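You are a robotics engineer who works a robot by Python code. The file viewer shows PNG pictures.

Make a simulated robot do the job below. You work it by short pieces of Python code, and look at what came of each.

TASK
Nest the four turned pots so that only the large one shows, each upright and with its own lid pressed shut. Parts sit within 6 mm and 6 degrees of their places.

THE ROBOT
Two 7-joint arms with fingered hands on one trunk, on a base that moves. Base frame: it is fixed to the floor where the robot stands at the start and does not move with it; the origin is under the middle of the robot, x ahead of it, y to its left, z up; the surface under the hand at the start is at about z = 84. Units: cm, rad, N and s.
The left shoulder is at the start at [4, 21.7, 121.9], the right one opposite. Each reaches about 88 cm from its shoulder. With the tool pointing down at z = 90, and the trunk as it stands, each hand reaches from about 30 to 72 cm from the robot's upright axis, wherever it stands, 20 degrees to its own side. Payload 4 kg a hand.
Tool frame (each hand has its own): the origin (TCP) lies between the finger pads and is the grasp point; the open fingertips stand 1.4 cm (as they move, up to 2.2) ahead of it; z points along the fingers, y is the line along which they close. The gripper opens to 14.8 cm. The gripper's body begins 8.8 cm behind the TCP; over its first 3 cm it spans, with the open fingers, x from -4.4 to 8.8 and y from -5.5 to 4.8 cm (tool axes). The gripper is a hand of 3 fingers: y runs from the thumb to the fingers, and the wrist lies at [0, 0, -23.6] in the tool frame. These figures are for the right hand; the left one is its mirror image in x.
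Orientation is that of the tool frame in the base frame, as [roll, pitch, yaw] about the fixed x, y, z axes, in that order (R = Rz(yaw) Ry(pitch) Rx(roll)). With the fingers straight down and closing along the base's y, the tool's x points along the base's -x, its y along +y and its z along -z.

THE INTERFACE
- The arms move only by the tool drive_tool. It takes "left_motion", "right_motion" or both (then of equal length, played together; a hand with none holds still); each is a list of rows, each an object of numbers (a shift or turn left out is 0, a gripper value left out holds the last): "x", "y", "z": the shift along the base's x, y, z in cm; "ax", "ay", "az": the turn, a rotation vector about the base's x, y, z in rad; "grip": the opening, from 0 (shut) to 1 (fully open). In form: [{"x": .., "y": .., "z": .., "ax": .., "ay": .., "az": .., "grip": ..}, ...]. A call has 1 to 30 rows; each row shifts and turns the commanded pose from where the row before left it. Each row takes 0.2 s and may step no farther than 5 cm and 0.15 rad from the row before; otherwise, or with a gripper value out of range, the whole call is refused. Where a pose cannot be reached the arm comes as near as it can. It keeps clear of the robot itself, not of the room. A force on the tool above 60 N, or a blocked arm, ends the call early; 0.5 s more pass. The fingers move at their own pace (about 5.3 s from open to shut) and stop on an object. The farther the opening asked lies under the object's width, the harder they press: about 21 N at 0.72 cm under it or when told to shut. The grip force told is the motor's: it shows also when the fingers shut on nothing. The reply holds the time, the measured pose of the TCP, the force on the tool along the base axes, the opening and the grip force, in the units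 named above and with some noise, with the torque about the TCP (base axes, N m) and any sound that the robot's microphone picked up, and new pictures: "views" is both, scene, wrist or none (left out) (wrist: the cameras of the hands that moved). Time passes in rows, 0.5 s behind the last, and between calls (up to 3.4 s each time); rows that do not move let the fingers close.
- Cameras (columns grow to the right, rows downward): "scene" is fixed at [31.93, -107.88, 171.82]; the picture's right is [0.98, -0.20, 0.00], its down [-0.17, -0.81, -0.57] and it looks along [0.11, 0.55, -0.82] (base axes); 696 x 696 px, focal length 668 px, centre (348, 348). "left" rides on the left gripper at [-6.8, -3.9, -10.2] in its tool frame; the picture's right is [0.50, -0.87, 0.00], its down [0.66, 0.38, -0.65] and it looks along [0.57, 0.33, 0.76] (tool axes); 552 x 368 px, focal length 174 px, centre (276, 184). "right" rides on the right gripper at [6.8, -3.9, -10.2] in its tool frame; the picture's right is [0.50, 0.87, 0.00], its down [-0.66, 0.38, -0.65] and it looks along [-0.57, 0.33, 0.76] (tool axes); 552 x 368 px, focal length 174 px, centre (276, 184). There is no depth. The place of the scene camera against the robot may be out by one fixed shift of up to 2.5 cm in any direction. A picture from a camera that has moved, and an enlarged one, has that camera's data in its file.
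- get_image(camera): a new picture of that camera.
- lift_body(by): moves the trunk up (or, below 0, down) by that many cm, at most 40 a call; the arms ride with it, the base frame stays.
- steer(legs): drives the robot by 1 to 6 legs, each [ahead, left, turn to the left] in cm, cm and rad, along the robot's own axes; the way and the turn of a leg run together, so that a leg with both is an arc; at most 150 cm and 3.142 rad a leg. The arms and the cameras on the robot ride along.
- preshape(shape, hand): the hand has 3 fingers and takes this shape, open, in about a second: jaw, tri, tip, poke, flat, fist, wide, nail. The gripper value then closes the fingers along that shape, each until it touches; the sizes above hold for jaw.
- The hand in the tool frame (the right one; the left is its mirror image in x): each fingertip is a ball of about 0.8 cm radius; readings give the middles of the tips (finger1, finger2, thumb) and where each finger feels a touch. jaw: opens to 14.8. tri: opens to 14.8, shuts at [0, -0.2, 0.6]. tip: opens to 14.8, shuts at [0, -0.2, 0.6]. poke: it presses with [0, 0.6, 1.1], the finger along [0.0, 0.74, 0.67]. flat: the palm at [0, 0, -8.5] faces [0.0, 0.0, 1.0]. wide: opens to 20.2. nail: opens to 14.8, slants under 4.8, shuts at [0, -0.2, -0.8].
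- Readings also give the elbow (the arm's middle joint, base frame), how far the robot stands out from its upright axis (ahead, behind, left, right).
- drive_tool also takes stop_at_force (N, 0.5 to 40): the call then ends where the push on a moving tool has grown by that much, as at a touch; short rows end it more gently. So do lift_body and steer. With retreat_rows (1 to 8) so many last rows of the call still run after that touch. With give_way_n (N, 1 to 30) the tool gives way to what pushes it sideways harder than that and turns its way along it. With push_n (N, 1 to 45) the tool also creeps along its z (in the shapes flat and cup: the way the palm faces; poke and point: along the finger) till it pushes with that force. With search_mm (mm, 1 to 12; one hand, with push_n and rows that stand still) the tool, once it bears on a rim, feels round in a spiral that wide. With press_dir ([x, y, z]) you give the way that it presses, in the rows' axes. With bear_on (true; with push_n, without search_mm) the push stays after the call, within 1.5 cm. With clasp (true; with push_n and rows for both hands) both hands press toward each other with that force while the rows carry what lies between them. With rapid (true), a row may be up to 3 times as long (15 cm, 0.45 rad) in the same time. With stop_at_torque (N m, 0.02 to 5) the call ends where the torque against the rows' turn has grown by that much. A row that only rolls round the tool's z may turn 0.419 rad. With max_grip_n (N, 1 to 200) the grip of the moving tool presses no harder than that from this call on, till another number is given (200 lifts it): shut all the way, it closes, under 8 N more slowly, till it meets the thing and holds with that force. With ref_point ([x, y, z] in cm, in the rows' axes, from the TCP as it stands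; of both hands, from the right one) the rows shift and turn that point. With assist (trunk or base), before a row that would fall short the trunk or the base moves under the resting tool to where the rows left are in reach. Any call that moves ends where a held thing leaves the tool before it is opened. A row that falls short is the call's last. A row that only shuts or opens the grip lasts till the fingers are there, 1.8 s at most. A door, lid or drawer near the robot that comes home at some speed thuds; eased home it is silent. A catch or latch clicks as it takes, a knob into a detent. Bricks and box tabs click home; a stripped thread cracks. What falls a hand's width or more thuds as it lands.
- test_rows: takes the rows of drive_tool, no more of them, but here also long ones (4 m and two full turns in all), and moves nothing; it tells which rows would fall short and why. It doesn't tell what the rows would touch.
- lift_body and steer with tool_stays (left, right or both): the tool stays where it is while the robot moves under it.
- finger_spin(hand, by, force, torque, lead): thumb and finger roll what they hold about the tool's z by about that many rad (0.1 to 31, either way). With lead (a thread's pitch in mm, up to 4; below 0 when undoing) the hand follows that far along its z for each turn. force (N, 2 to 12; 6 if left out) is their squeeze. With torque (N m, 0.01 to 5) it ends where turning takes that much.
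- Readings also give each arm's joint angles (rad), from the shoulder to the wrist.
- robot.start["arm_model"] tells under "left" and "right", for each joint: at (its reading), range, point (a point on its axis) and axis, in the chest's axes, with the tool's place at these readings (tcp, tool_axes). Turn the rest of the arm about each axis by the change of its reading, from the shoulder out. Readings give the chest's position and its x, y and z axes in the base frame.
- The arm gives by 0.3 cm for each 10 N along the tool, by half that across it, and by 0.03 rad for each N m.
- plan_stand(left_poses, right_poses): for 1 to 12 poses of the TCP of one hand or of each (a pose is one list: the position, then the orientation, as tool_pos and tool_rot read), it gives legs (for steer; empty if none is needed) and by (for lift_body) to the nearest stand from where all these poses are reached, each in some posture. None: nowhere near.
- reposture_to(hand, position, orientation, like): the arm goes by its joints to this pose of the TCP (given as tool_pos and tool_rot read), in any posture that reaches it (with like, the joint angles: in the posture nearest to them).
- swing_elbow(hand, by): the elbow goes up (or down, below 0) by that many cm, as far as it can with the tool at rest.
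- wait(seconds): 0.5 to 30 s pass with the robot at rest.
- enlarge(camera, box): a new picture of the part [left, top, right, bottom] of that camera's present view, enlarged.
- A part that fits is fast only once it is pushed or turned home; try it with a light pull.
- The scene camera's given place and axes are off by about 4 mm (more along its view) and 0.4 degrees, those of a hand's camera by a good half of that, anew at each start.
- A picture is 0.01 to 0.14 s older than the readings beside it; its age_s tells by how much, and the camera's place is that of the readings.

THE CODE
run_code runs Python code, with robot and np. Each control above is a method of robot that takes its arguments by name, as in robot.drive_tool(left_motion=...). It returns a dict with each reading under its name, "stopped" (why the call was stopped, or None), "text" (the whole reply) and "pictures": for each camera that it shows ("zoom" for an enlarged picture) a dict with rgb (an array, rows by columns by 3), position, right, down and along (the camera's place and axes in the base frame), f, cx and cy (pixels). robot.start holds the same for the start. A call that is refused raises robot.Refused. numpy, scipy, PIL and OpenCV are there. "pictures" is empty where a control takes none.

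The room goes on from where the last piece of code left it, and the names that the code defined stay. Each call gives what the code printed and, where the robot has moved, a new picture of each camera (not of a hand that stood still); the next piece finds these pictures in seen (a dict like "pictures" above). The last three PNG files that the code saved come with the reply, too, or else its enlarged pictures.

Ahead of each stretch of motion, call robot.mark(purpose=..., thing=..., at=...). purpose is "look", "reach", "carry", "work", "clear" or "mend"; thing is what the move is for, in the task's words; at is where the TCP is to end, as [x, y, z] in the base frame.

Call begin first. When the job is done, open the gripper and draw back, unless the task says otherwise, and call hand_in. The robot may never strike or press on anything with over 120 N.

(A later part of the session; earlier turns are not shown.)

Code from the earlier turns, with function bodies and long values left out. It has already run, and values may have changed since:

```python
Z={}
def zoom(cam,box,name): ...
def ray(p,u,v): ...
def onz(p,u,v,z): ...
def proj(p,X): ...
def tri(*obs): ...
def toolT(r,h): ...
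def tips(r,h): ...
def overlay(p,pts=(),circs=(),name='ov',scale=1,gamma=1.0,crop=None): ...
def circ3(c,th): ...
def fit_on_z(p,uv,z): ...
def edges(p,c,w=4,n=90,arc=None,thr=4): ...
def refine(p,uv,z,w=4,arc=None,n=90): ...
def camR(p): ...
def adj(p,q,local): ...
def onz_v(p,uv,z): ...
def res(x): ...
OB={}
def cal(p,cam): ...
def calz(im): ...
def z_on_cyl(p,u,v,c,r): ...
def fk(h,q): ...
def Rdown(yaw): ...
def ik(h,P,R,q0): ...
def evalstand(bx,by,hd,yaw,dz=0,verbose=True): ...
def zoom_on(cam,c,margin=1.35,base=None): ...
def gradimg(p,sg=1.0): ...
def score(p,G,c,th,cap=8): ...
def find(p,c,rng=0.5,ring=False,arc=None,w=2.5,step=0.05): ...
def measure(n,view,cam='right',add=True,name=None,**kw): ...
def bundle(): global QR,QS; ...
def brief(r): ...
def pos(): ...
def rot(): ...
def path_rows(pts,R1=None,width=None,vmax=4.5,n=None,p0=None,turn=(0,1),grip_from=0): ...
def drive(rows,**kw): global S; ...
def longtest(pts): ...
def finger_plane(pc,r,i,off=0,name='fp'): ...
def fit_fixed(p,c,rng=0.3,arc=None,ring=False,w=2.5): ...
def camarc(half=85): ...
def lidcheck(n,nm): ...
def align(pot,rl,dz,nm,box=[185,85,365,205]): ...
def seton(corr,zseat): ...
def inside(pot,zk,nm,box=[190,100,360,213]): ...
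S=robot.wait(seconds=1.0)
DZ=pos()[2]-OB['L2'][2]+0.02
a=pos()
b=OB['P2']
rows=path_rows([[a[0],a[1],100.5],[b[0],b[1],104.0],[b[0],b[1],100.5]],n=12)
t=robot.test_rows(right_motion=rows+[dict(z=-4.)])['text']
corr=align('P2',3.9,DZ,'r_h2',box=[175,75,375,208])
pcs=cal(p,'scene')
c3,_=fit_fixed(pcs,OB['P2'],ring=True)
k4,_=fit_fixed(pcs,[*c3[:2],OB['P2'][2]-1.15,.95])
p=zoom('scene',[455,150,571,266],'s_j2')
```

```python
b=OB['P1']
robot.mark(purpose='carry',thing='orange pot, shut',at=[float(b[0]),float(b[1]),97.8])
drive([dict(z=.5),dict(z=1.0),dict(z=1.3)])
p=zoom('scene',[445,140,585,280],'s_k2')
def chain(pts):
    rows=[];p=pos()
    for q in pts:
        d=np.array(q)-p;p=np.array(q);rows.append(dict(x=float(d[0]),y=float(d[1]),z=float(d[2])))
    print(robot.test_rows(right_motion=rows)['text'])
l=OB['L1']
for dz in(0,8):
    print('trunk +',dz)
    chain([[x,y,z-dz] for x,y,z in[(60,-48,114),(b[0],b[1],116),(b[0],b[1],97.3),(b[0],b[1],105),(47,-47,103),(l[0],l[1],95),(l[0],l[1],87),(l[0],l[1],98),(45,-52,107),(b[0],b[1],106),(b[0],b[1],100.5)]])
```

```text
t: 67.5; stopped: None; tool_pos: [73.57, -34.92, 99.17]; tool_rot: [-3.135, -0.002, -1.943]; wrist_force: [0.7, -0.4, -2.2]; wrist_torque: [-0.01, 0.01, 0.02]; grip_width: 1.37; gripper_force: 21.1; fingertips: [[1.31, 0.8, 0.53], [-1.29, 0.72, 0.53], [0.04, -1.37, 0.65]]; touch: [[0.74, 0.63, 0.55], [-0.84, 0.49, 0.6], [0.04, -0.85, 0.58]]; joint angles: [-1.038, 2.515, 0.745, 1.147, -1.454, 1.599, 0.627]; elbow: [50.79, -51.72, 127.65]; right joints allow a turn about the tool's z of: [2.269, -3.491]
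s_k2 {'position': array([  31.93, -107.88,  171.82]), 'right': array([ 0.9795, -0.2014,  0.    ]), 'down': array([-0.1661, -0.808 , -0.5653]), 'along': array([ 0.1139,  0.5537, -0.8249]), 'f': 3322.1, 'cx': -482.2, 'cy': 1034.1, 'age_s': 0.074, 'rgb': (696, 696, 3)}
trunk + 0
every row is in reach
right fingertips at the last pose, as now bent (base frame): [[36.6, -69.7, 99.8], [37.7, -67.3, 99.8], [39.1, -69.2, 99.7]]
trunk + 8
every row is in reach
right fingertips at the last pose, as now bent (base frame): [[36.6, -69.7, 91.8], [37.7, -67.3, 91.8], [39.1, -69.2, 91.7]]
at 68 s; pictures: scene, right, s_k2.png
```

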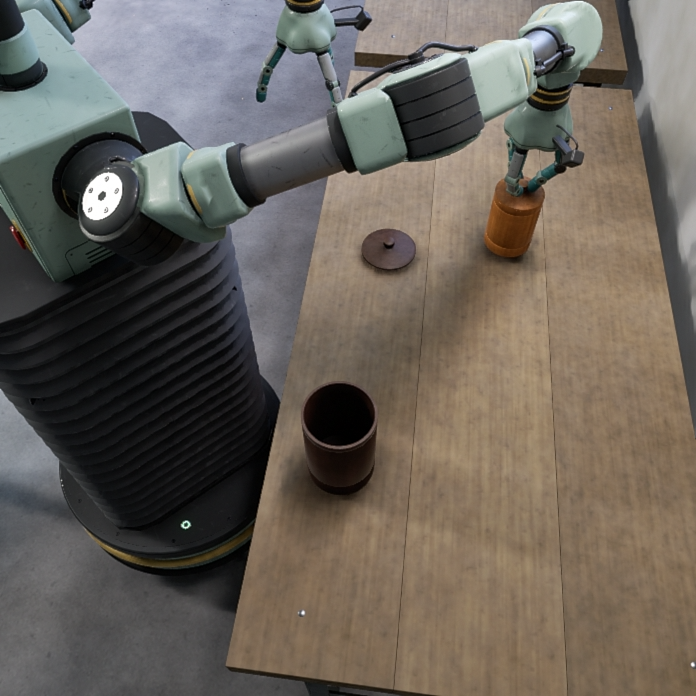

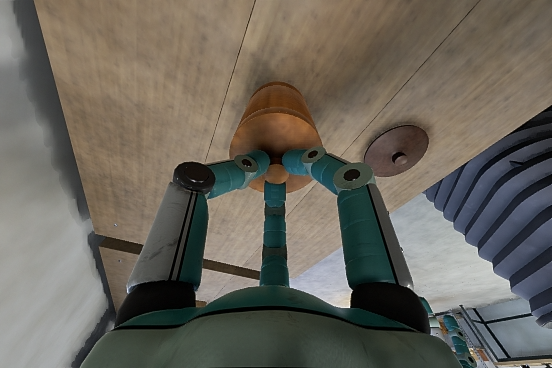

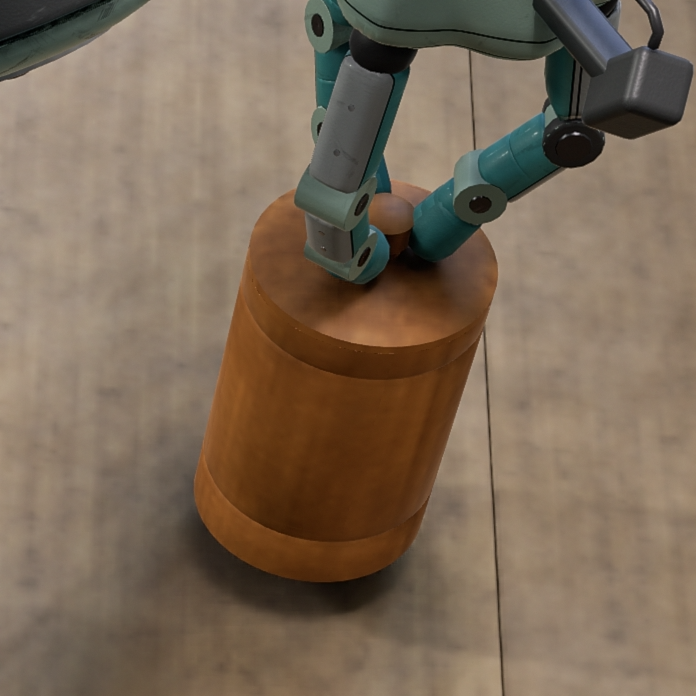

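```python
S=robot.lift_body(by=8);brief(S)
a=pos()
rows=path_rows([[a[0]-3,a[1]-3,113],[55,-53,117],[b[0],b[1],117.5],[b[0],b[1],114.3]],n=22)
t=robot.test_rows(right_motion=rows+[dict(z=-17.)])['text'];print(t);assert t.startswith('every')
drive(rows)
corr=align('P1',3.9,2.03,'r_l2',box=[175,60,375,193])
pc=cal(Z['r_l2'],'right');cl,_=fit_fixed(pc,[*pos()[:2],pos()[2]-2.03,3.9])
overlay(pc,circs=[cl-[0,0,10.75,0]],name='o1',scale=1.5,gamma=.6)
p=zoom('scene',[270,320,450,500],'s_l2');overlay(cal(p,'scene'),circs=[cl-[0,0,10.75,0],OB['P1']],name='s_l2',gamma=.7)
```

```text
t: 69.3; stopped: None; tool_pos: [73.76, -35.01, 106.99]; tool_rot: [-3.136, -0.004, -1.943]; wrist_force: [0.3, 0.2, -2.5]; wrist_torque: [-0.01, -0.01, 0.03]; grip_width: 1.41; gripper_force: 21.6; fingertips: [[1.31, 0.8, 0.53], [-1.23, 0.81, 0.53], [0.03, -1.34, 0.49]]; touch: [[0.8, 0.65, 0.49], [-0.81, 0.56, 0.5], [-0.05, -0.8, 0.5]]; joint angles: [-1.047, 2.508, 0.764, 1.15, -1.473, 1.606, 0.632]; elbow: [50.57, -51.36, 135.62]
every row is in reach
right fingertips at the last pose, as now bent (base frame): [[36.4, -69.6, 96.9], [37.4, -67.2, 96.9], [38.9, -69.1, 96.9]]
t: 74.3; stopped: None; tool_pos: [37.73, -68.67, 114.51]; tool_rot: [-3.136, -0.005, -1.943]; wrist_force: [0.6, 0.1, -2.6]; wrist_torque: [0.01, -0.02, -0.04]; grip_width: 1.32; gripper_force: 20.9; fingertips: [[1.31, 0.8, 0.53], [-1.23, 0.81, 0.53], [0.01, -1.31, 0.62]]; touch: [[0.81, 0.66, 0.49], [-0.74, 0.6, 0.47], [0.01, -0.74, 0.53]]; joint angles: [1.182, 2.267, -0.824, 2.239, -1.864, 2.168, 0.18]; elbow: [12.76, -80.27, 132.14]; right joints allow a turn about the tool's z of: [3.142, -3.142]
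r_l2 {'position': array([ 38.93, -76.47, 124.8 ]), 'right': array([-0.9885, -0.151 , -0.0055]), 'down': array([-0.1183,  0.751 ,  0.6496]), 'along': array([-0.094 ,  0.6428, -0.7602]), 'f': 480.3, 'cx': 278.8, 'cy': 342.7, 'age_s': 0.02, 'rgb': (368, 552, 3)}
lid [ 37.63 -68.66 112.48   3.9 ] 44 pot [ 37.82 -68.75  98.62   4.7 ] 59 corr [ 0.19 -0.09] [ 37.621 -68.644 112.48    3.913] [ 37.82  -68.744  98.616   4.695]
s_l2 {'position': array([  31.93, -107.88,  171.82]), 'right': array([ 0.9795, -0.2014,  0.    ]), 'down': array([-0.1661, -0.808 , -0.5653]), 'along': array([ 0.1139,  0.5537, -0.8249]), 'f': 2583.9, 'cx': 301.6, 'cy': 108.3, 'age_s': 0.107, 'rgb': (696, 696, 3)}
at 74 s; pictures: scene, right, left, r_l2.png, o1.png, s_l2.png
```

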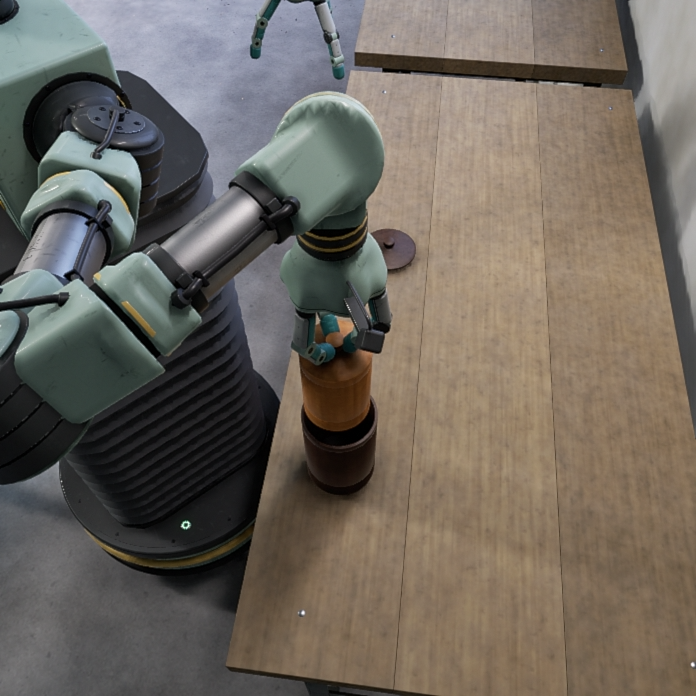

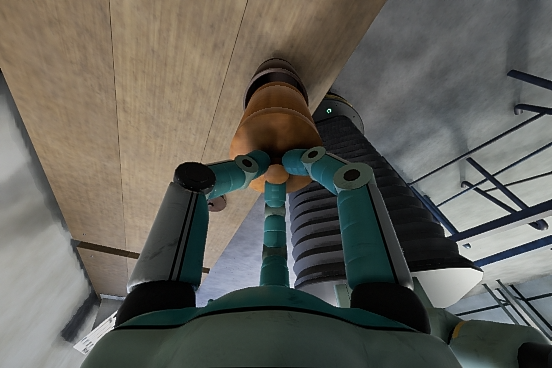

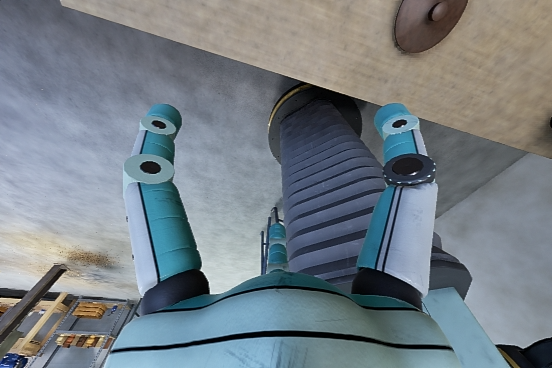

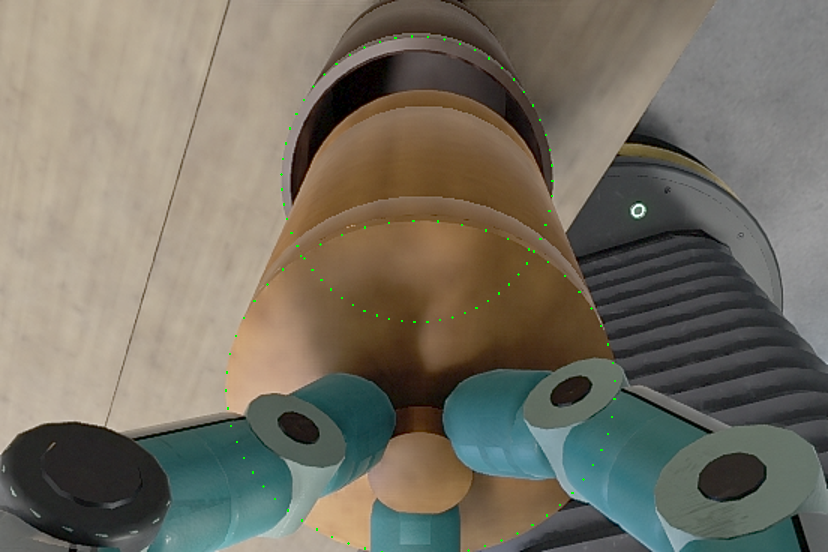

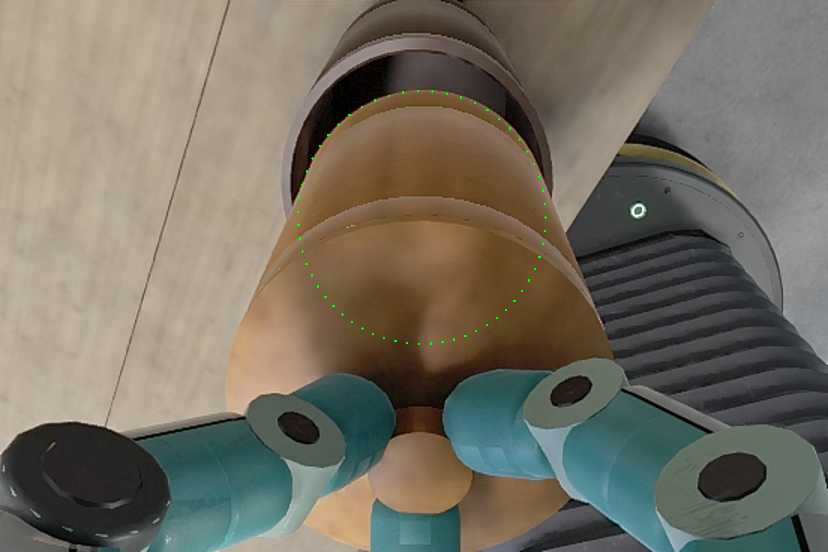

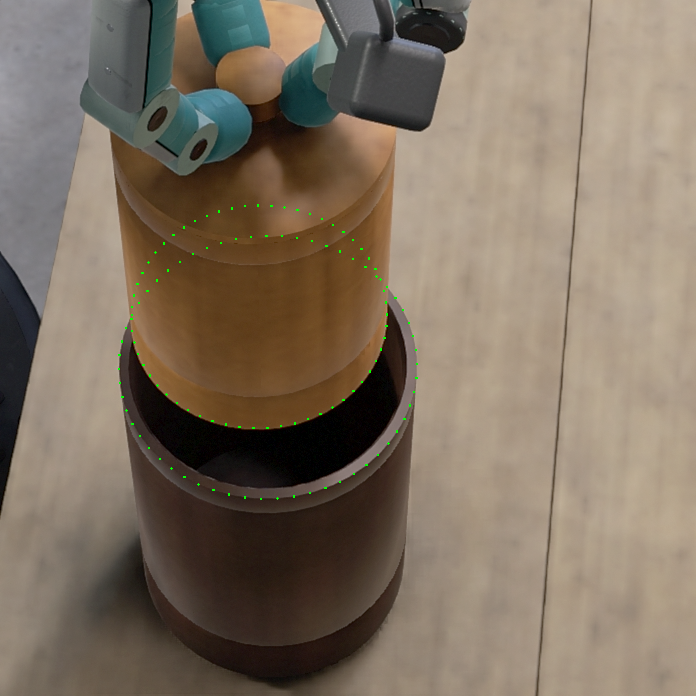

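```python
h=pos()[2]-100.4
rows=[dict(x=.13,y=-.06,z=-1.0),dict(x=.07,y=-.03,z=-1.3)]+[dict(z=float(-(h-2.3)/5))]*5
drive(rows,stop_at_force=4)
corr=align('P1',3.9,2.0,'r_m2',box=[175,85,375,218])
```

```text
t: 80.4; stopped: None; tool_pos: [37.81, -68.97, 100.28]; tool_rot: [-3.137, -0.003, -1.942]; wrist_force: [0.8, 0.6, -2.1]; wrist_torque: [0.02, -0.01, 0.01]; grip_width: 1.32; gripper_force: 20.7; fingertips: [[1.31, 0.8, 0.53], [-1.23, 0.81, 0.53], [0.01, -1.31, 0.62]]; touch: [[0.83, 0.63, 0.56], [-0.84, 0.66, 0.49], [-0.03, -0.84, 0.56]]; joint angles: [1.408, 2.241, -1.431, 2.384, -2.072, 1.817, 0.407]; elbow: [12.69, -82.0, 125.86]; right joints allow a turn about the tool's z of: [3.316, -3.491]
r_m2 {'position': array([ 39.02, -76.61, 110.6 ]), 'right': array([-0.9887, -0.1505, -0.0037]), 'down': array([-0.117 ,  0.7525,  0.6481]), 'along': array([-0.0947,  0.6412, -0.7615]), 'f': 480.3, 'cx': 278.8, 'cy': 273.7, 'age_s': 0.039, 'rgb': (368, 552, 3)}
lid [ 37.71 -68.83  98.28   3.9 ] 49 pot [ 37.9  -68.7   98.62   4.7 ] 92 corr [0.19 0.13] [ 37.698 -68.81   98.28    3.92 ] [ 37.899 -68.696  98.616   4.695]
at 81 s; pictures: scene, right, r_m2.png
```

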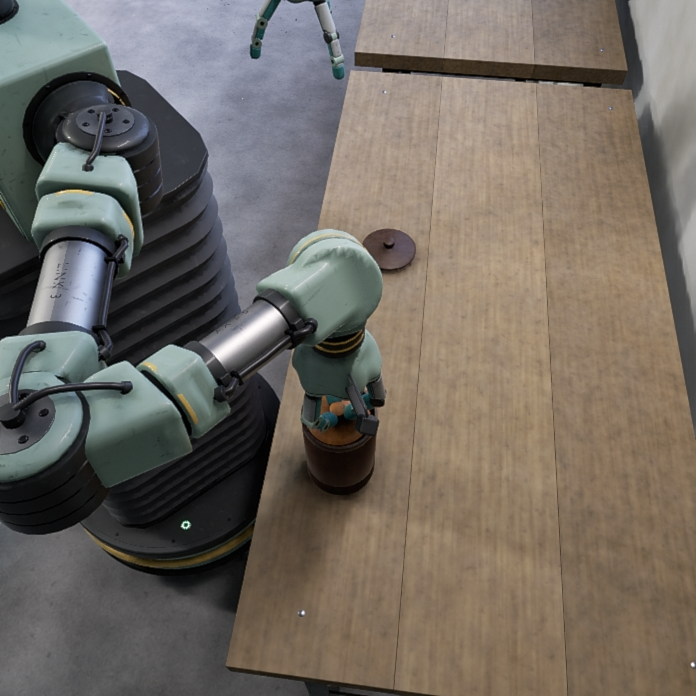

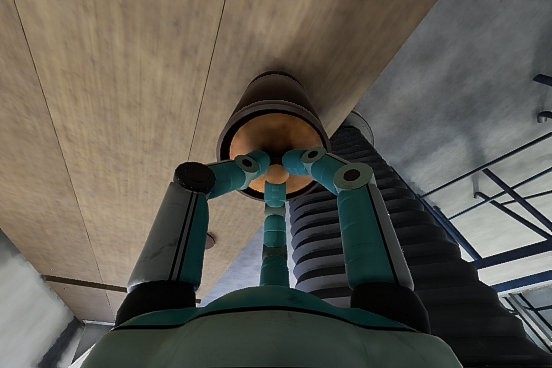

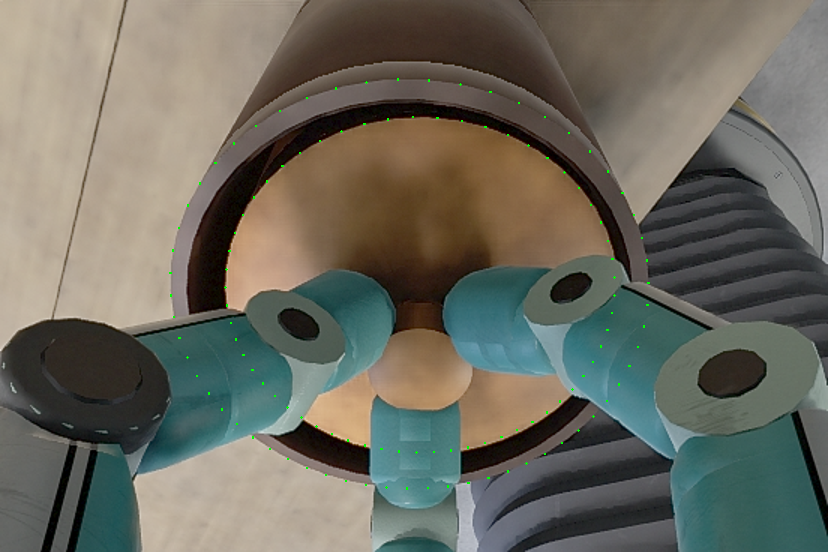

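```python
drive([dict(x=.13,y=.1,z=-1.0),dict(x=.06,y=.05,z=-.9),dict(z=-.3),dict(z=-.2)],stop_at_force=3)
inside('P1',pos()[2]-.1,'r_n2',box=[175,90,375,223])
if pos()[2]<98.4:
    robot.mark(purpose='clear',thing='orange pot, shut',at=[float(v) for v in pos()])
    drive([dict(grip=2.25/14.8)])
    cp=inside('P1',OB['P1'][2]-1.15,'r_o2',box=[175,90,375,223])
```

```text
t: 82.2; stopped: None; tool_pos: [38.09, -68.74, 97.99]; tool_rot: [-3.137, -0.003, -1.942]; wrist_force: [-0.5, -0.9, -2.5]; wrist_torque: [-0.01, 0.0, 0.01]; grip_width: 1.32; gripper_force: 20.9; fingertips: [[1.31, 0.8, 0.53], [-1.23, 0.81, 0.53], [0.01, -1.31, 0.62]]; touch: [[0.81, 0.64, 0.48], [-0.78, 0.58, 0.53], [-0.03, -0.79, 0.59]]; joint angles: [1.426, 2.218, -1.532, 2.386, -2.114, 1.747, 0.459]; elbow: [13.4, -82.16, 125.02]; right joints allow a turn about the tool's z of: [3.142, -3.665]
r_n2 {'position': array([ 39.27, -76.37, 108.28]), 'right': array([-0.9888, -0.1495, -0.0037]), 'down': array([-0.116,  0.751,  0.65 ]), 'along': array([-0.0944,  0.6431, -0.76  ]), 'f': 480.3, 'cx': 278.8, 'cy': 259.9, 'age_s': 0.037, 'rgb': (368, 552, 3)}
pot [ 37.84 -68.64  98.62   4.7 ] 37 tcp-pot [ 0.25 -0.1  -0.63]
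t: 83.5; stopped: None; tool_pos: [38.11, -68.77, 98.02]; tool_rot: [-3.137, -0.003, -1.942]; wrist_force: [-0.6, -0.2, -0.8]; mean force: [-0.18, 0.18, -0.88]; wrist_torque: [-0.01, -0.01, 0.05]; grip_width: 2.11; gripper_force: 0.1; fingertips: [[1.65, 1.06, 0.6], [-1.6, 0.89, 0.58], [-0.01, -1.95, 0.6]]; joint angles: [1.424, 2.218, -1.531, 2.384, -2.114, 1.745, 0.459]; elbow: [13.48, -82.51, 124.88]; right joints allow a turn about the tool's z of: [3.142, -3.665]
r_o2 {'position': array([ 39.28, -76.39, 108.3 ]), 'right': array([-0.9888, -0.1494, -0.0041]), 'down': array([-0.1163,  0.7511,  0.6498]), 'along': array([-0.0939,  0.643 , -0.7601]), 'f': 480.3, 'cx': 278.8, 'cy': 259.9, 'age_s': 0.017, 'rgb': (368, 552, 3)}
pot [ 37.86 -68.6   98.62   4.7 ] 35 tcp-pot [ 0.25 -0.17 -0.6 ]
at 84 s; pictures: scene, right, r_n2.png, r_o2.png
```

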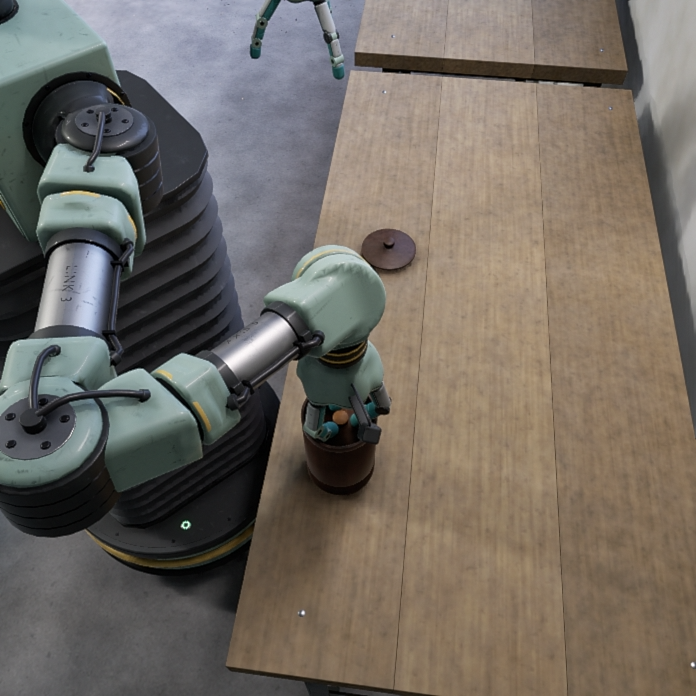

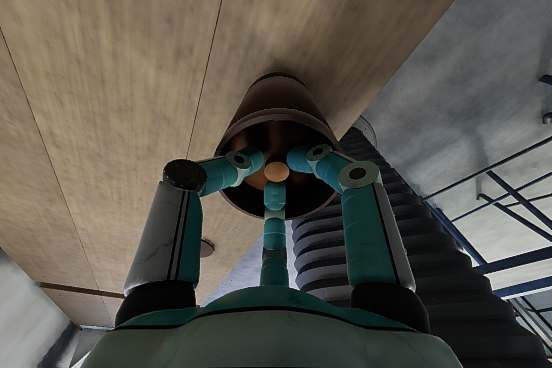

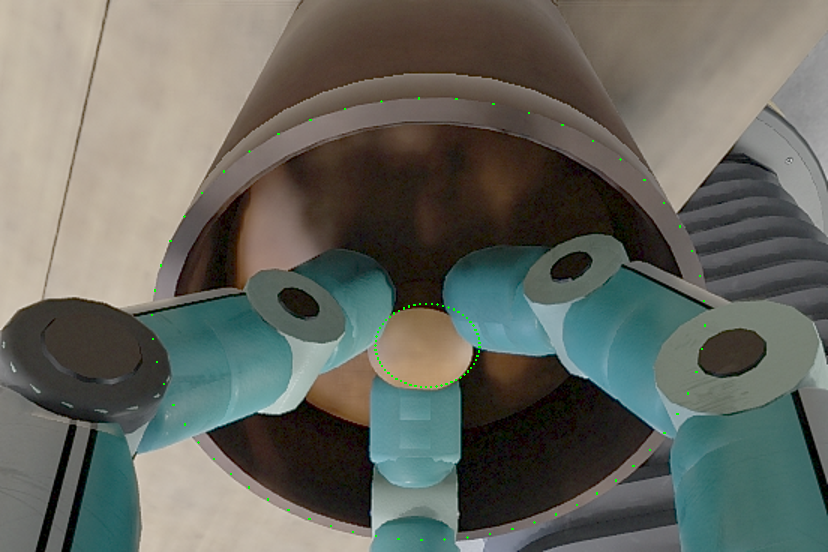

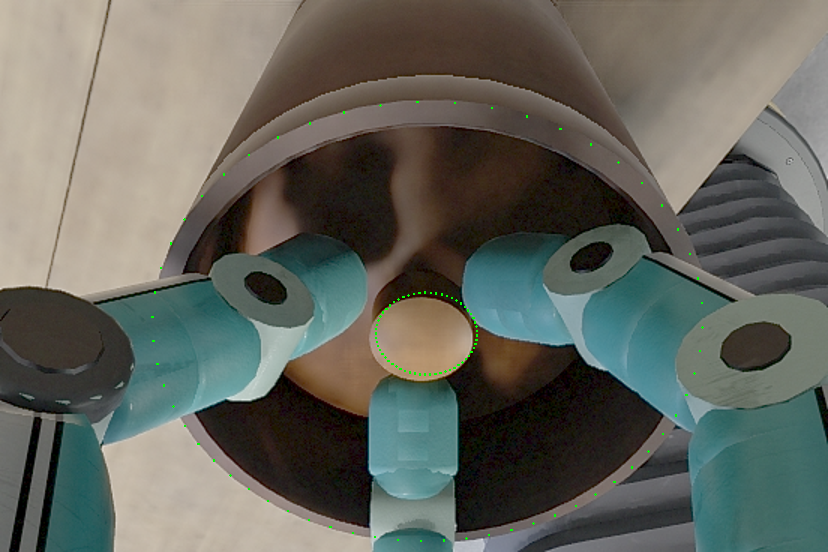

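```python
a=pos();b=OB['L1']
rows=path_rows([[a[0],a[1],105.5],[44,-54,105.5],[b[0],b[1],103],[b[0],b[1],94]],width=3.1,n=18,grip_from=4)
print((a+np.cumsum([[r['x'],r['y'],r['z']] for r in rows],0)).round(1)[:6])
t=robot.test_rows(right_motion=rows+[dict(z=-7.)])['text'];print(t);assert t.startswith('every')
robot.mark(purpose='reach',thing='lid of the large pot',at=[float(b[0]),float(b[1]),87.0])
drive(rows)
cl=lidcheck('L1','r_g1')
```

```text
[[ 38.1 -68.8  98.5]
 [ 38.2 -68.7  99.8]
 [ 38.4 -68.2 101.7]
 [ 38.9 -66.7 103.8]
 [ 40.  -64.1 105.2]
 [ 41.3 -60.8 105.5]]
every row is in reach
right fingertips at the last pose, as now bent (base frame): [[52.2, -32.3, 86.3], [53.4, -29.4, 86.3], [55.4, -31.9, 86.3]]
t: 87.6; stopped: None; tool_pos: [53.5, -31.17, 93.77]; tool_rot: [-3.137, -0.003, -1.943]; wrist_force: [0.2, -0.5, -0.6]; wrist_torque: [0.02, 0.03, -0.02]; grip_width: 2.96; gripper_force: 0.1; fingertips: [[1.94, 1.1, 0.6], [-2.14, 1.09, 0.6], [-0.07, -2.36, 0.65]]; joint angles: [1.229, 0.878, -1.25, 2.066, -2.485, 2.136, 1.23]; elbow: [50.66, -58.69, 113.85]; right joints allow a turn about the tool's z of: [2.094, -4.538]
r_g1 {'position': array([ 54.82, -38.71, 104.21]), 'right': array([-0.9886, -0.1501, -0.0022]), 'down': array([-0.1154,  0.7505,  0.6506]), 'along': array([-0.096 ,  0.6436, -0.7594]), 'f': 640.4, 'cx': 279.7, 'cy': 290.7, 'age_s': 0.045, 'rgb': (368, 552, 3)}
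lid [ 53.73 -31.16  84.94   4.7 ] 41 [ 53.737 -31.172  84.939   4.713] rel [ 0.23  0.01 -8.83]
at 88 s; pictures: scene, right, r_g1.png
```

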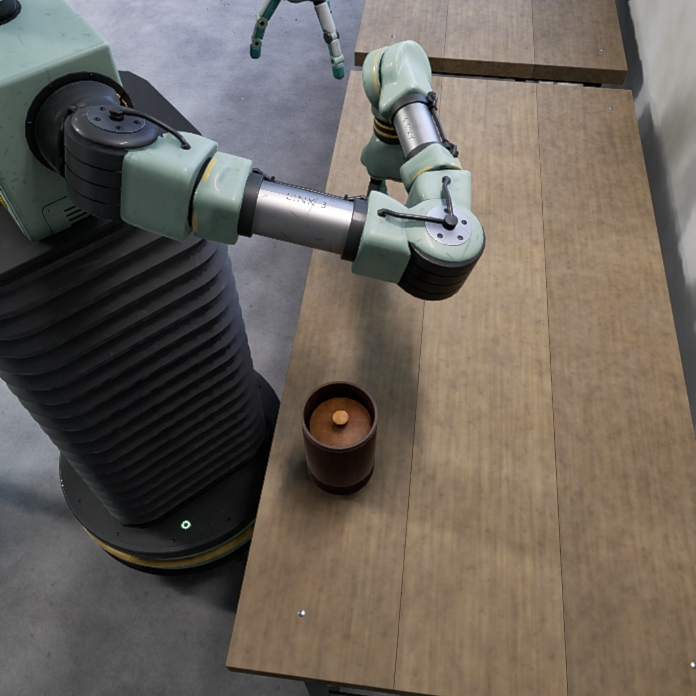

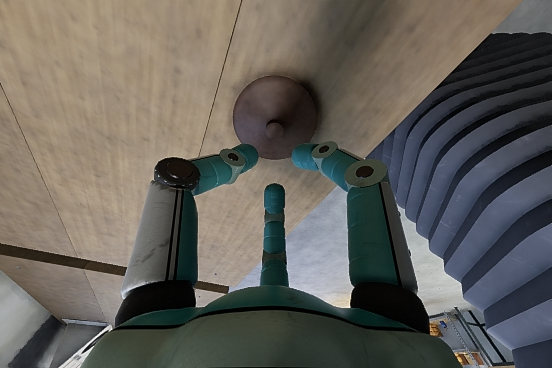

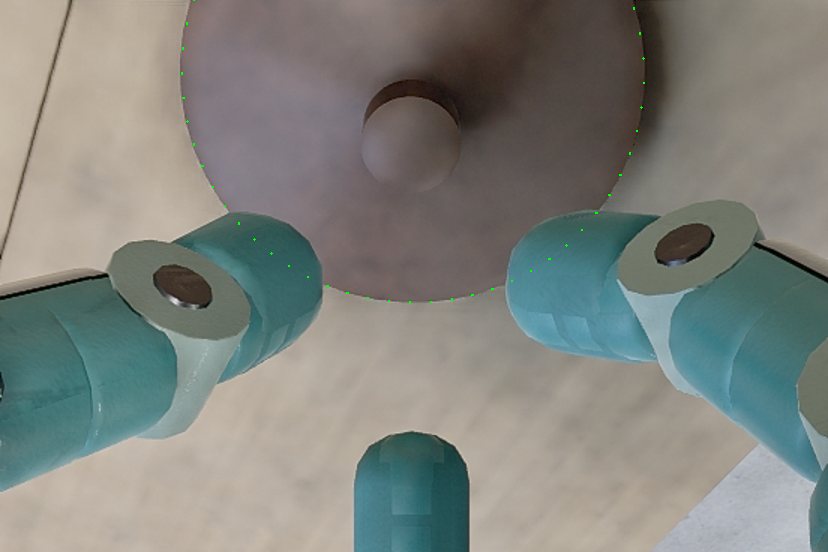

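```python
p=zoom_on('scene',OB['P1']);pc=cal(p,'scene');c3,_=fit_fixed(pc,OB['P1'],ring=True);k4,_=fit_fixed(pc,[*c3[:2],OB['P1'][2]-1.15,.95]);d4,_=fit_fixed(pc,[*c3[:2],OB['P1'][2]-3.05,3.9],arc=(0,170));print('P1',c3,'knob2',k4,'disc2',d4);overlay(pc,circs=[c3,k4,d4],name='o2',gamma=.6)
drive(path_rows([[53.72,-31.25,90.5],[53.72,-31.25,87.0]],n=5))
cl=lidcheck('L1','r_g1')
```

```text
P1 [ 37.8399856  -68.70015352  98.61576342   4.69508426] knob2 [ 38.00748999 -68.59230448  97.46576342   0.95      ] disc2 [ 38.00315084 -68.57928839  95.56576342   3.9       ]
t: 88.9; stopped: None; tool_pos: [53.73, -31.23, 87.04]; tool_rot: [-3.136, -0.004, -1.942]; wrist_force: [0.6, 0.0, 0.2]; wrist_torque: [-0.01, -0.03, 0.0]; grip_width: 2.96; gripper_force: 0.1; fingertips: [[1.94, 1.1, 0.6], [-2.14, 1.09, 0.6], [-0.07, -2.36, 0.65]]; joint angles: [1.08, 0.866, -1.272, 2.009, -2.555, 1.995, 1.257]; elbow: [49.4, -58.69, 110.41]; right joints allow a turn about the tool's z of: [1.92, -4.712]
r_g1 {'position': array([ 55.08, -38.88,  97.4 ]), 'right': array([-0.9887, -0.1501, -0.0035]), 'down': array([-0.1163,  0.751 ,  0.65  ]), 'along': array([-0.095 ,  0.6431, -0.7599]), 'f': 640.4, 'cx': 279.7, 'cy': 290.7, 'age_s': 0.024, 'rgb': (368, 552, 3)}
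lid [ 53.91 -31.22  84.94   4.7 ] 56 [ 53.907 -31.224  84.939   4.706] rel [ 0.18  0.01 -2.1 ]
at 89 s; pictures: scene, right, o2.png, r_g1.png
```

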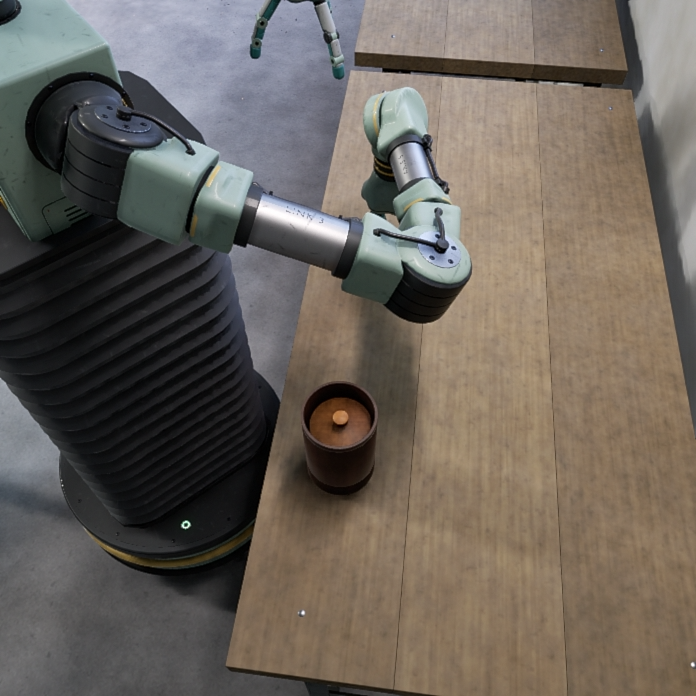

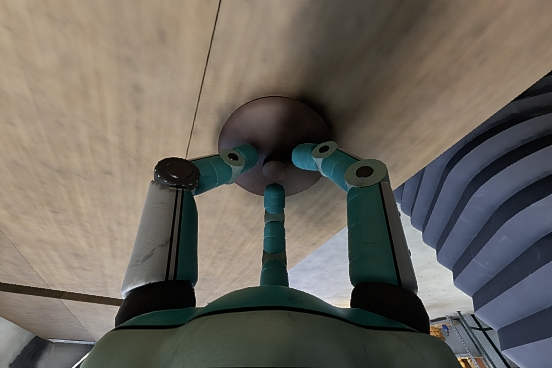

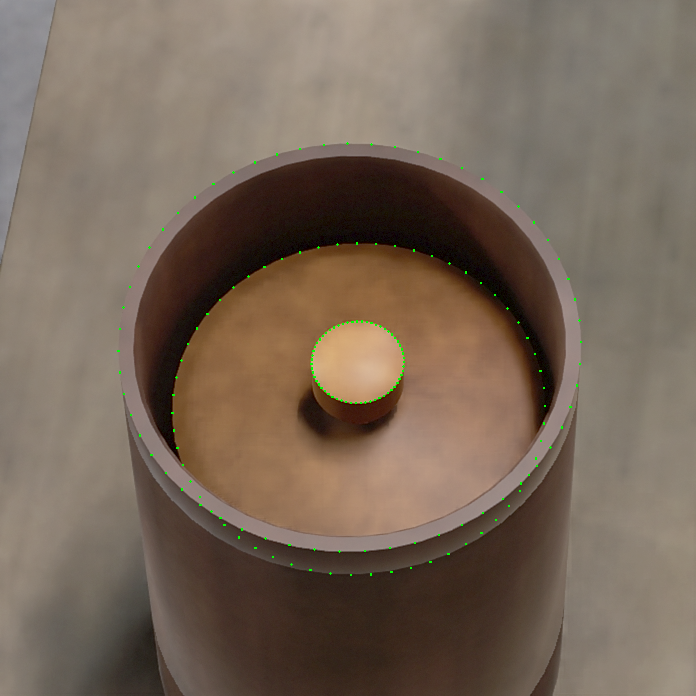

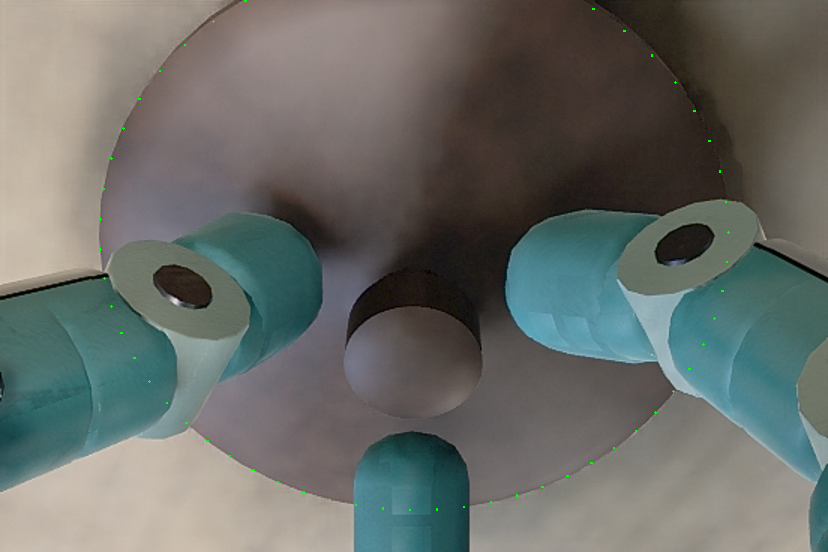

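```python
drive([dict(grip=0.0)])
DZ=pos()[2]-OB['L1'][2]
assert 1.2<S['right_grip_width']<2.0
a=pos();b=OB['P1']
rows=path_rows([[a[0],a[1],101],[45,-51,107.5],[b[0],b[1],107.5],[b[0],b[1],104.3]],n=19)
t=robot.test_rows(right_motion=rows+[dict(z=-4.)])['text'];print(t);assert t.startswith('every')
robot.mark(purpose='carry',thing='lid of the large pot',at=[float(b[0]),float(b[1]),101.0])
drive(rows)
corr=align('P1',4.7,DZ,'r_h1',box=[165,65,385,212])
p=zoom('scene',[275,345,415,485],'s_h1');pcs=cal(p,'scene');cl,_=fit_fixed(pcs,[*pos()[:2],pos()[2]-DZ,4.7]);print(cl);overlay(pcs,circs=[OB['P1'],cl],name='s_h1',gamma=.6)
```

```text
t: 90.2; stopped: None; tool_pos: [53.89, -31.21, 86.97]; tool_rot: [-3.136, -0.004, -1.942]; wrist_force: [-0.1, -0.1, -0.6]; mean force: [-0.03, -0.14, -0.01]; wrist_torque: [-0.01, 0.0, -0.01]; grip_width: 1.25; gripper_force: 14.7; fingertips: [[1.29, 0.85, 0.54], [-1.23, 0.68, 0.64], [0.07, -1.41, 0.57]]; touch: [[0.85, 0.65, 0.54], [-0.82, 0.51, 0.55], [-0.03, -0.88, 0.56]]; joint angles: [1.08, 0.866, -1.272, 2.009, -2.557, 1.993, 1.257]; elbow: [49.32, -58.93, 110.32]; right joints allow a turn about the tool's z of: [1.92, -4.712]
every row is in reach
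right fingertips at the last pose, as now bent (base frame): [[36.6, -69.7, 99.9], [37.7, -67.3, 99.9], [39.1, -69.3, 99.9]]
t: 94.5; stopped: None; tool_pos: [37.78, -68.57, 104.37]; tool_rot: [-3.136, -0.004, -1.942]; wrist_force: [-0.3, -0.5, 0.0]; wrist_torque: [-0.01, 0.0, 0.01]; grip_width: 1.28; gripper_force: 14.5; fingertips: [[1.29, 0.85, 0.54], [-1.23, 0.78, 0.54], [0.01, -1.4, 0.58]]; touch: [[0.85, 0.58, 0.63], [-0.85, 0.48, 0.47], [0.01, -0.89, 0.57]]; joint angles: [1.456, 2.222, -1.269, 2.37, -2.066, 2.046, 0.311]; elbow: [13.12, -82.03, 125.18]; right joints allow a turn about the tool's z of: [3.142, -3.491]
r_h1 {'position': array([ 39.04, -76.17, 114.61]), 'right': array([-0.9885, -0.1512, -0.0029]), 'down': array([-0.117 ,  0.7517,  0.6491]), 'along': array([-0.096 ,  0.6421, -0.7607]), 'f': 435.7, 'cx': 278.5, 'cy': 297.9, 'age_s': 0.025, 'rgb': (368, 552, 3)}
lid [ 37.73 -68.5  102.34   4.7 ] 39 pot [ 37.89 -68.69  98.62   4.7 ] 55 corr [ 0.16 -0.19] [ 37.725 -68.501 102.339   4.701] [ 37.896 -68.675  98.616   4.71 ]
s_h1 {'position': array([  31.93, -107.88,  171.82]), 'right': array([ 0.9795, -0.2014,  0.    ]), 'down': array([-0.1661, -0.808 , -0.5653]), 'along': array([ 0.1139,  0.5537, -0.8249]), 'f': 3322.1, 'cx': 362.9, 'cy': 14.9, 'age_s': 0.112, 'rgb': (696, 696, 3)}
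[ 37.78743342 -68.52348351 102.33944984   4.7       ]
at 94 s; pictures: scene, right, r_h1.png, s_h1.png
```

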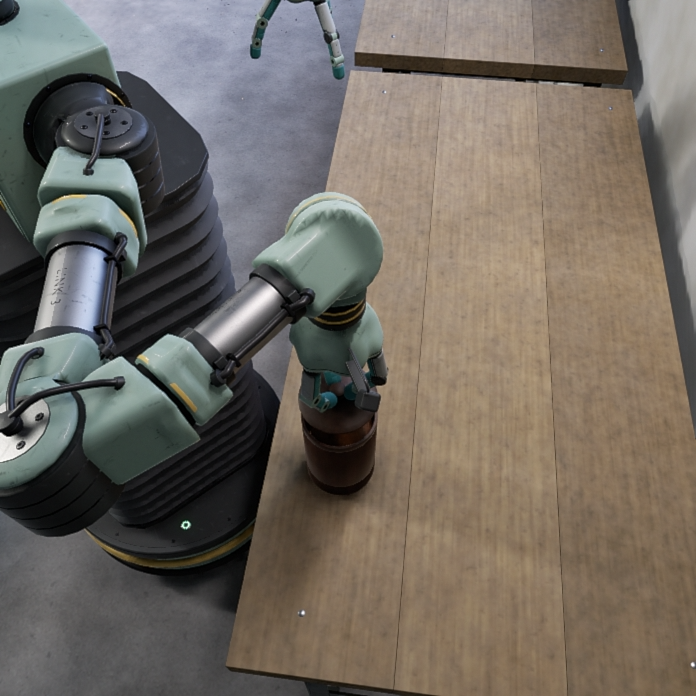

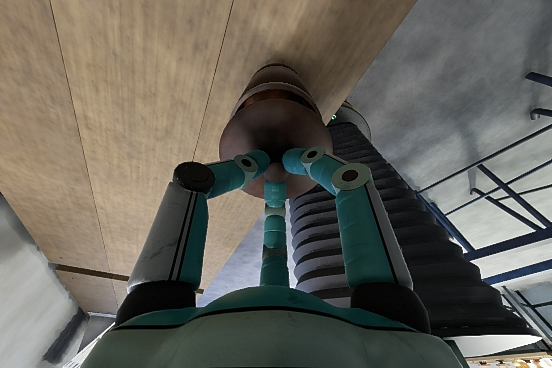

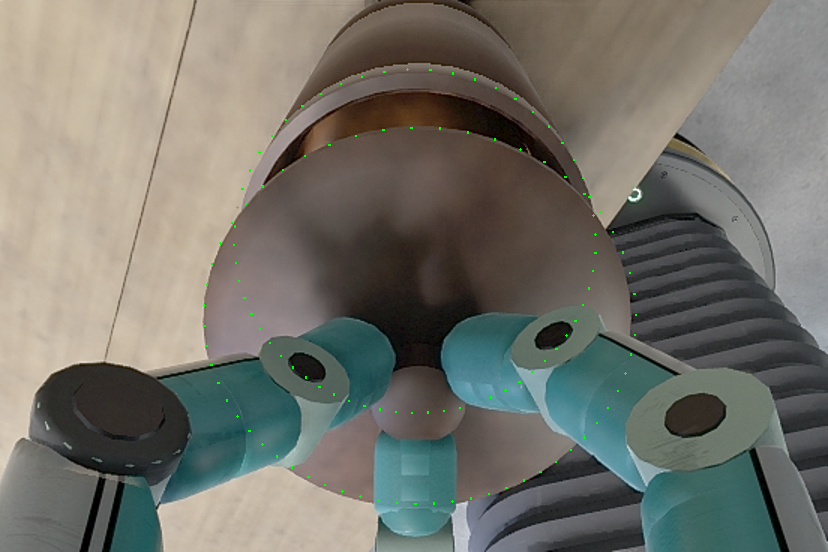

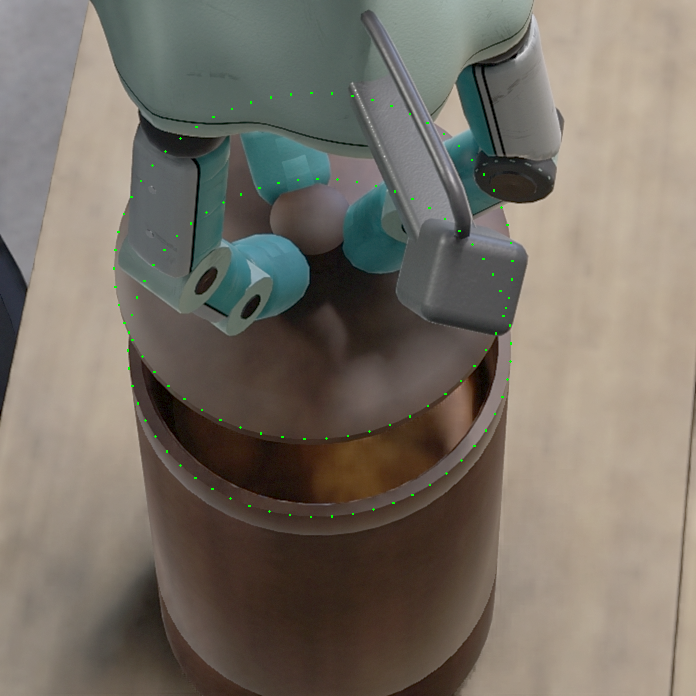

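```python
seton(np.array([.12,-.15]),98.6+.3+DZ)
p=zoom('right',[180,80,370,207],'r_i1');overlay(p,name='r_i1',scale=1.5,gamma=.5)
p=zoom('scene',[275,355,415,495],'s_i1');overlay(p,name='s_i1',gamma=.55)
```

```text
t: 97.2; stopped: stopped in row 9 (right hand): the force on the tool changed by as much as was asked; the commanded pose now lies on the row's line, as far along as the tool got; tool_pos: [37.96, -69.01, 101.22]; tool_rot: [-3.136, -0.004, -1.942]; wrist_force: [-0.7, 1.2, 0.4]; wrist_torque: [0.04, 0.03, 0.0]; grip_width: 1.29; gripper_force: 18.6; fingertips: [[1.23, 0.78, 0.64], [-1.29, 0.85, 0.47], [0.02, -1.3, 0.43]]; touch: [[0.86, 0.59, 0.6], [-0.82, 0.57, 0.5], [0.02, -0.83, 0.53]]; joint angles: [1.506, 2.225, -1.428, 2.374, -2.126, 1.958, 0.342]; elbow: [13.15, -82.15, 123.76]; right joints allow a turn about the tool's z of: [3.142, -3.491]; stopped in row 9 (right hand): the force on the tool changed by as much as was asked; the commanded pose now lies on the row's line, as far along as the tool got
r_i1 {'position': array([ 39.36, -76.69, 111.37]), 'right': array([-0.9885, -0.1508, -0.0033]), 'down': array([-0.1168,  0.7516,  0.6492]), 'along': array([-0.0955,  0.6422, -0.7605]), 'f': 504.3, 'cx': 278.9, 'cy': 301.4, 'age_s': 0.027, 'rgb': (368, 552, 3)}
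s_i1 {'position': array([  31.93, -107.88,  171.82]), 'right': array([ 0.9795, -0.2014,  0.    ]), 'down': array([-0.1661, -0.808 , -0.5653]), 'along': array([ 0.1139,  0.5537, -0.8249]), 'f': 3322.1, 'cx': 362.9, 'cy': -34.8, 'age_s': 0.08, 'rgb': (696, 696, 3)}
at 97 s; pictures: scene, right, r_i1.png, s_i1.png
```

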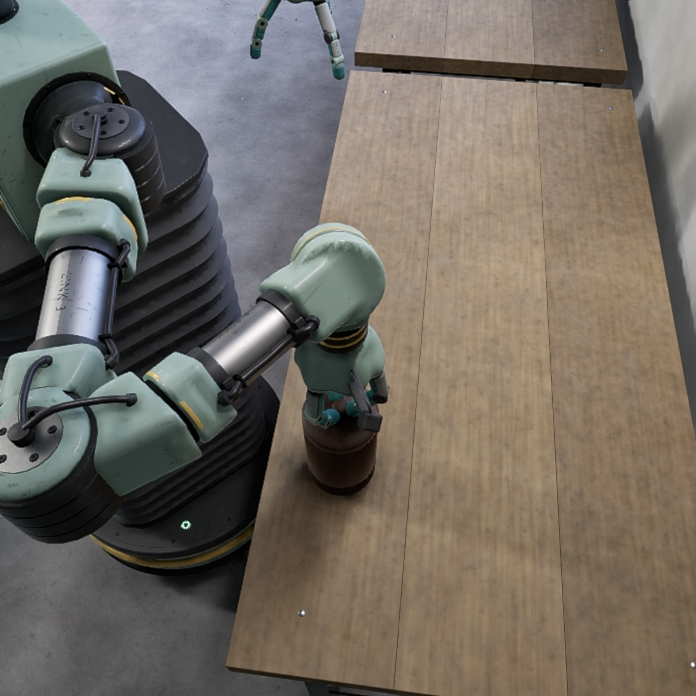

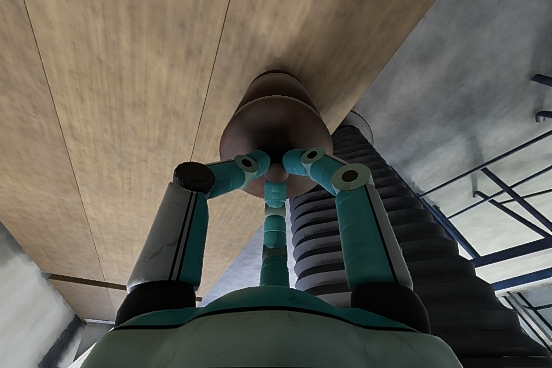

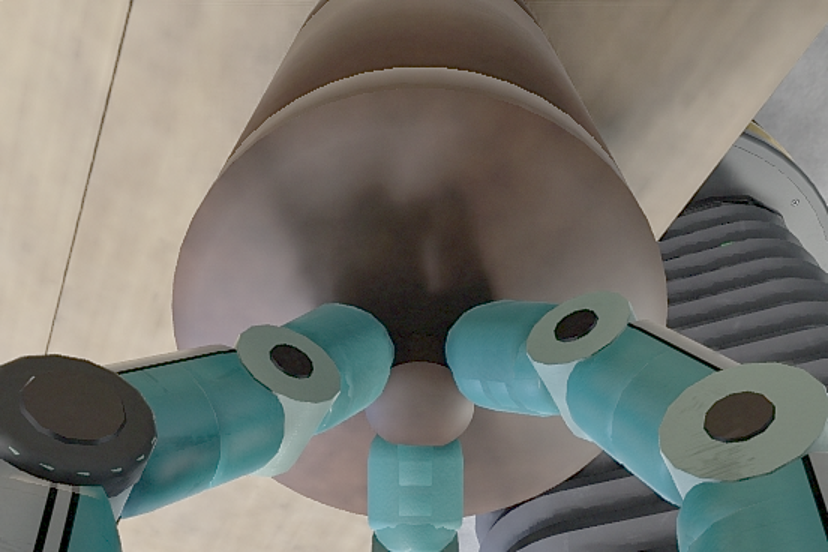

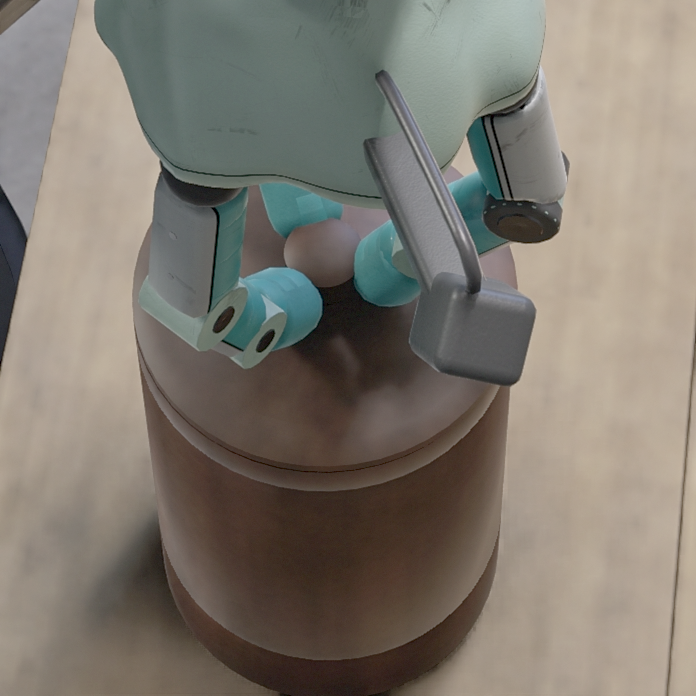

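```python
pcs=cal(Z['s_i1'],'scene');ph=cal(Z['s_h1'],'scene')
zb=[z_on_cyl(ph,322,534,OB['P1'],4.7)[0],z_on_cyl(calz('zA'),303,582,OB['P1'],4.7)[0],z_on_cyl(calz('zA'),303,627,OB['P1'],4.7)[0]];print(zb)
for z in zb[:2]:
    print(z,'before',fit_fixed(calz('zA'),[*OB['P1'][:2],z,4.7],arc=(185,340))[0].round(2),'now',fit_fixed(pcs,[*OB['P1'][:2],z,4.7],arc=(185,340))[0].round(2))
cl,_=fit_fixed(pcs,[*pos()[:2],pos()[2]-DZ,4.7]);print('lid scene',cl.round(2))
pc=cal(Z['r_i1'],'right');c2,_=fit_fixed(pc,[*pos()[:2],pos()[2]-DZ,4.7]);c3,_=fit_fixed(pc,[*OB['P1'][:2],zb[0],4.7],arc=camarc(50));print('hand: lid',c2.round(2),'band',c3.round(2))
p=zoom('scene',[290,400,390,500],'s_i1b');overlay(cal(p,'scene'),circs=[OB['P1'],[*OB['P1'][:2],zb[1],4.7]],name='s_i1b',gamma=.5,scale=1.4)
```

```text
[np.float64(97.69), np.float64(87.17), np.float64(84.03)]
97.69 before [ 37.83 -68.73  97.69   4.7 ] now [ 37.9  -68.82  97.69   4.7 ]
87.17 before [ 37.83 -68.71  87.17   4.7 ] now [ 37.91 -68.82  87.17   4.7 ]
lid scene [ 37.94 -68.97  99.19   4.7 ]
hand: lid [ 38.13 -68.98  99.19   4.7 ] band [ 38.04 -68.89  97.69   4.7 ]
s_i1b {'position': array([  31.93, -107.88,  171.82]), 'right': array([ 0.9795, -0.2014,  0.    ]), 'down': array([-0.1661, -0.808 , -0.5653]), 'along': array([ 0.1139,  0.5537, -0.8249]), 'f': 4651.0, 'cx': 403.7, 'cy': -361.9, 'age_s': 0.08, 'rgb': (696, 696, 3)}
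at 97 s; pictures: s_i1b.png
```

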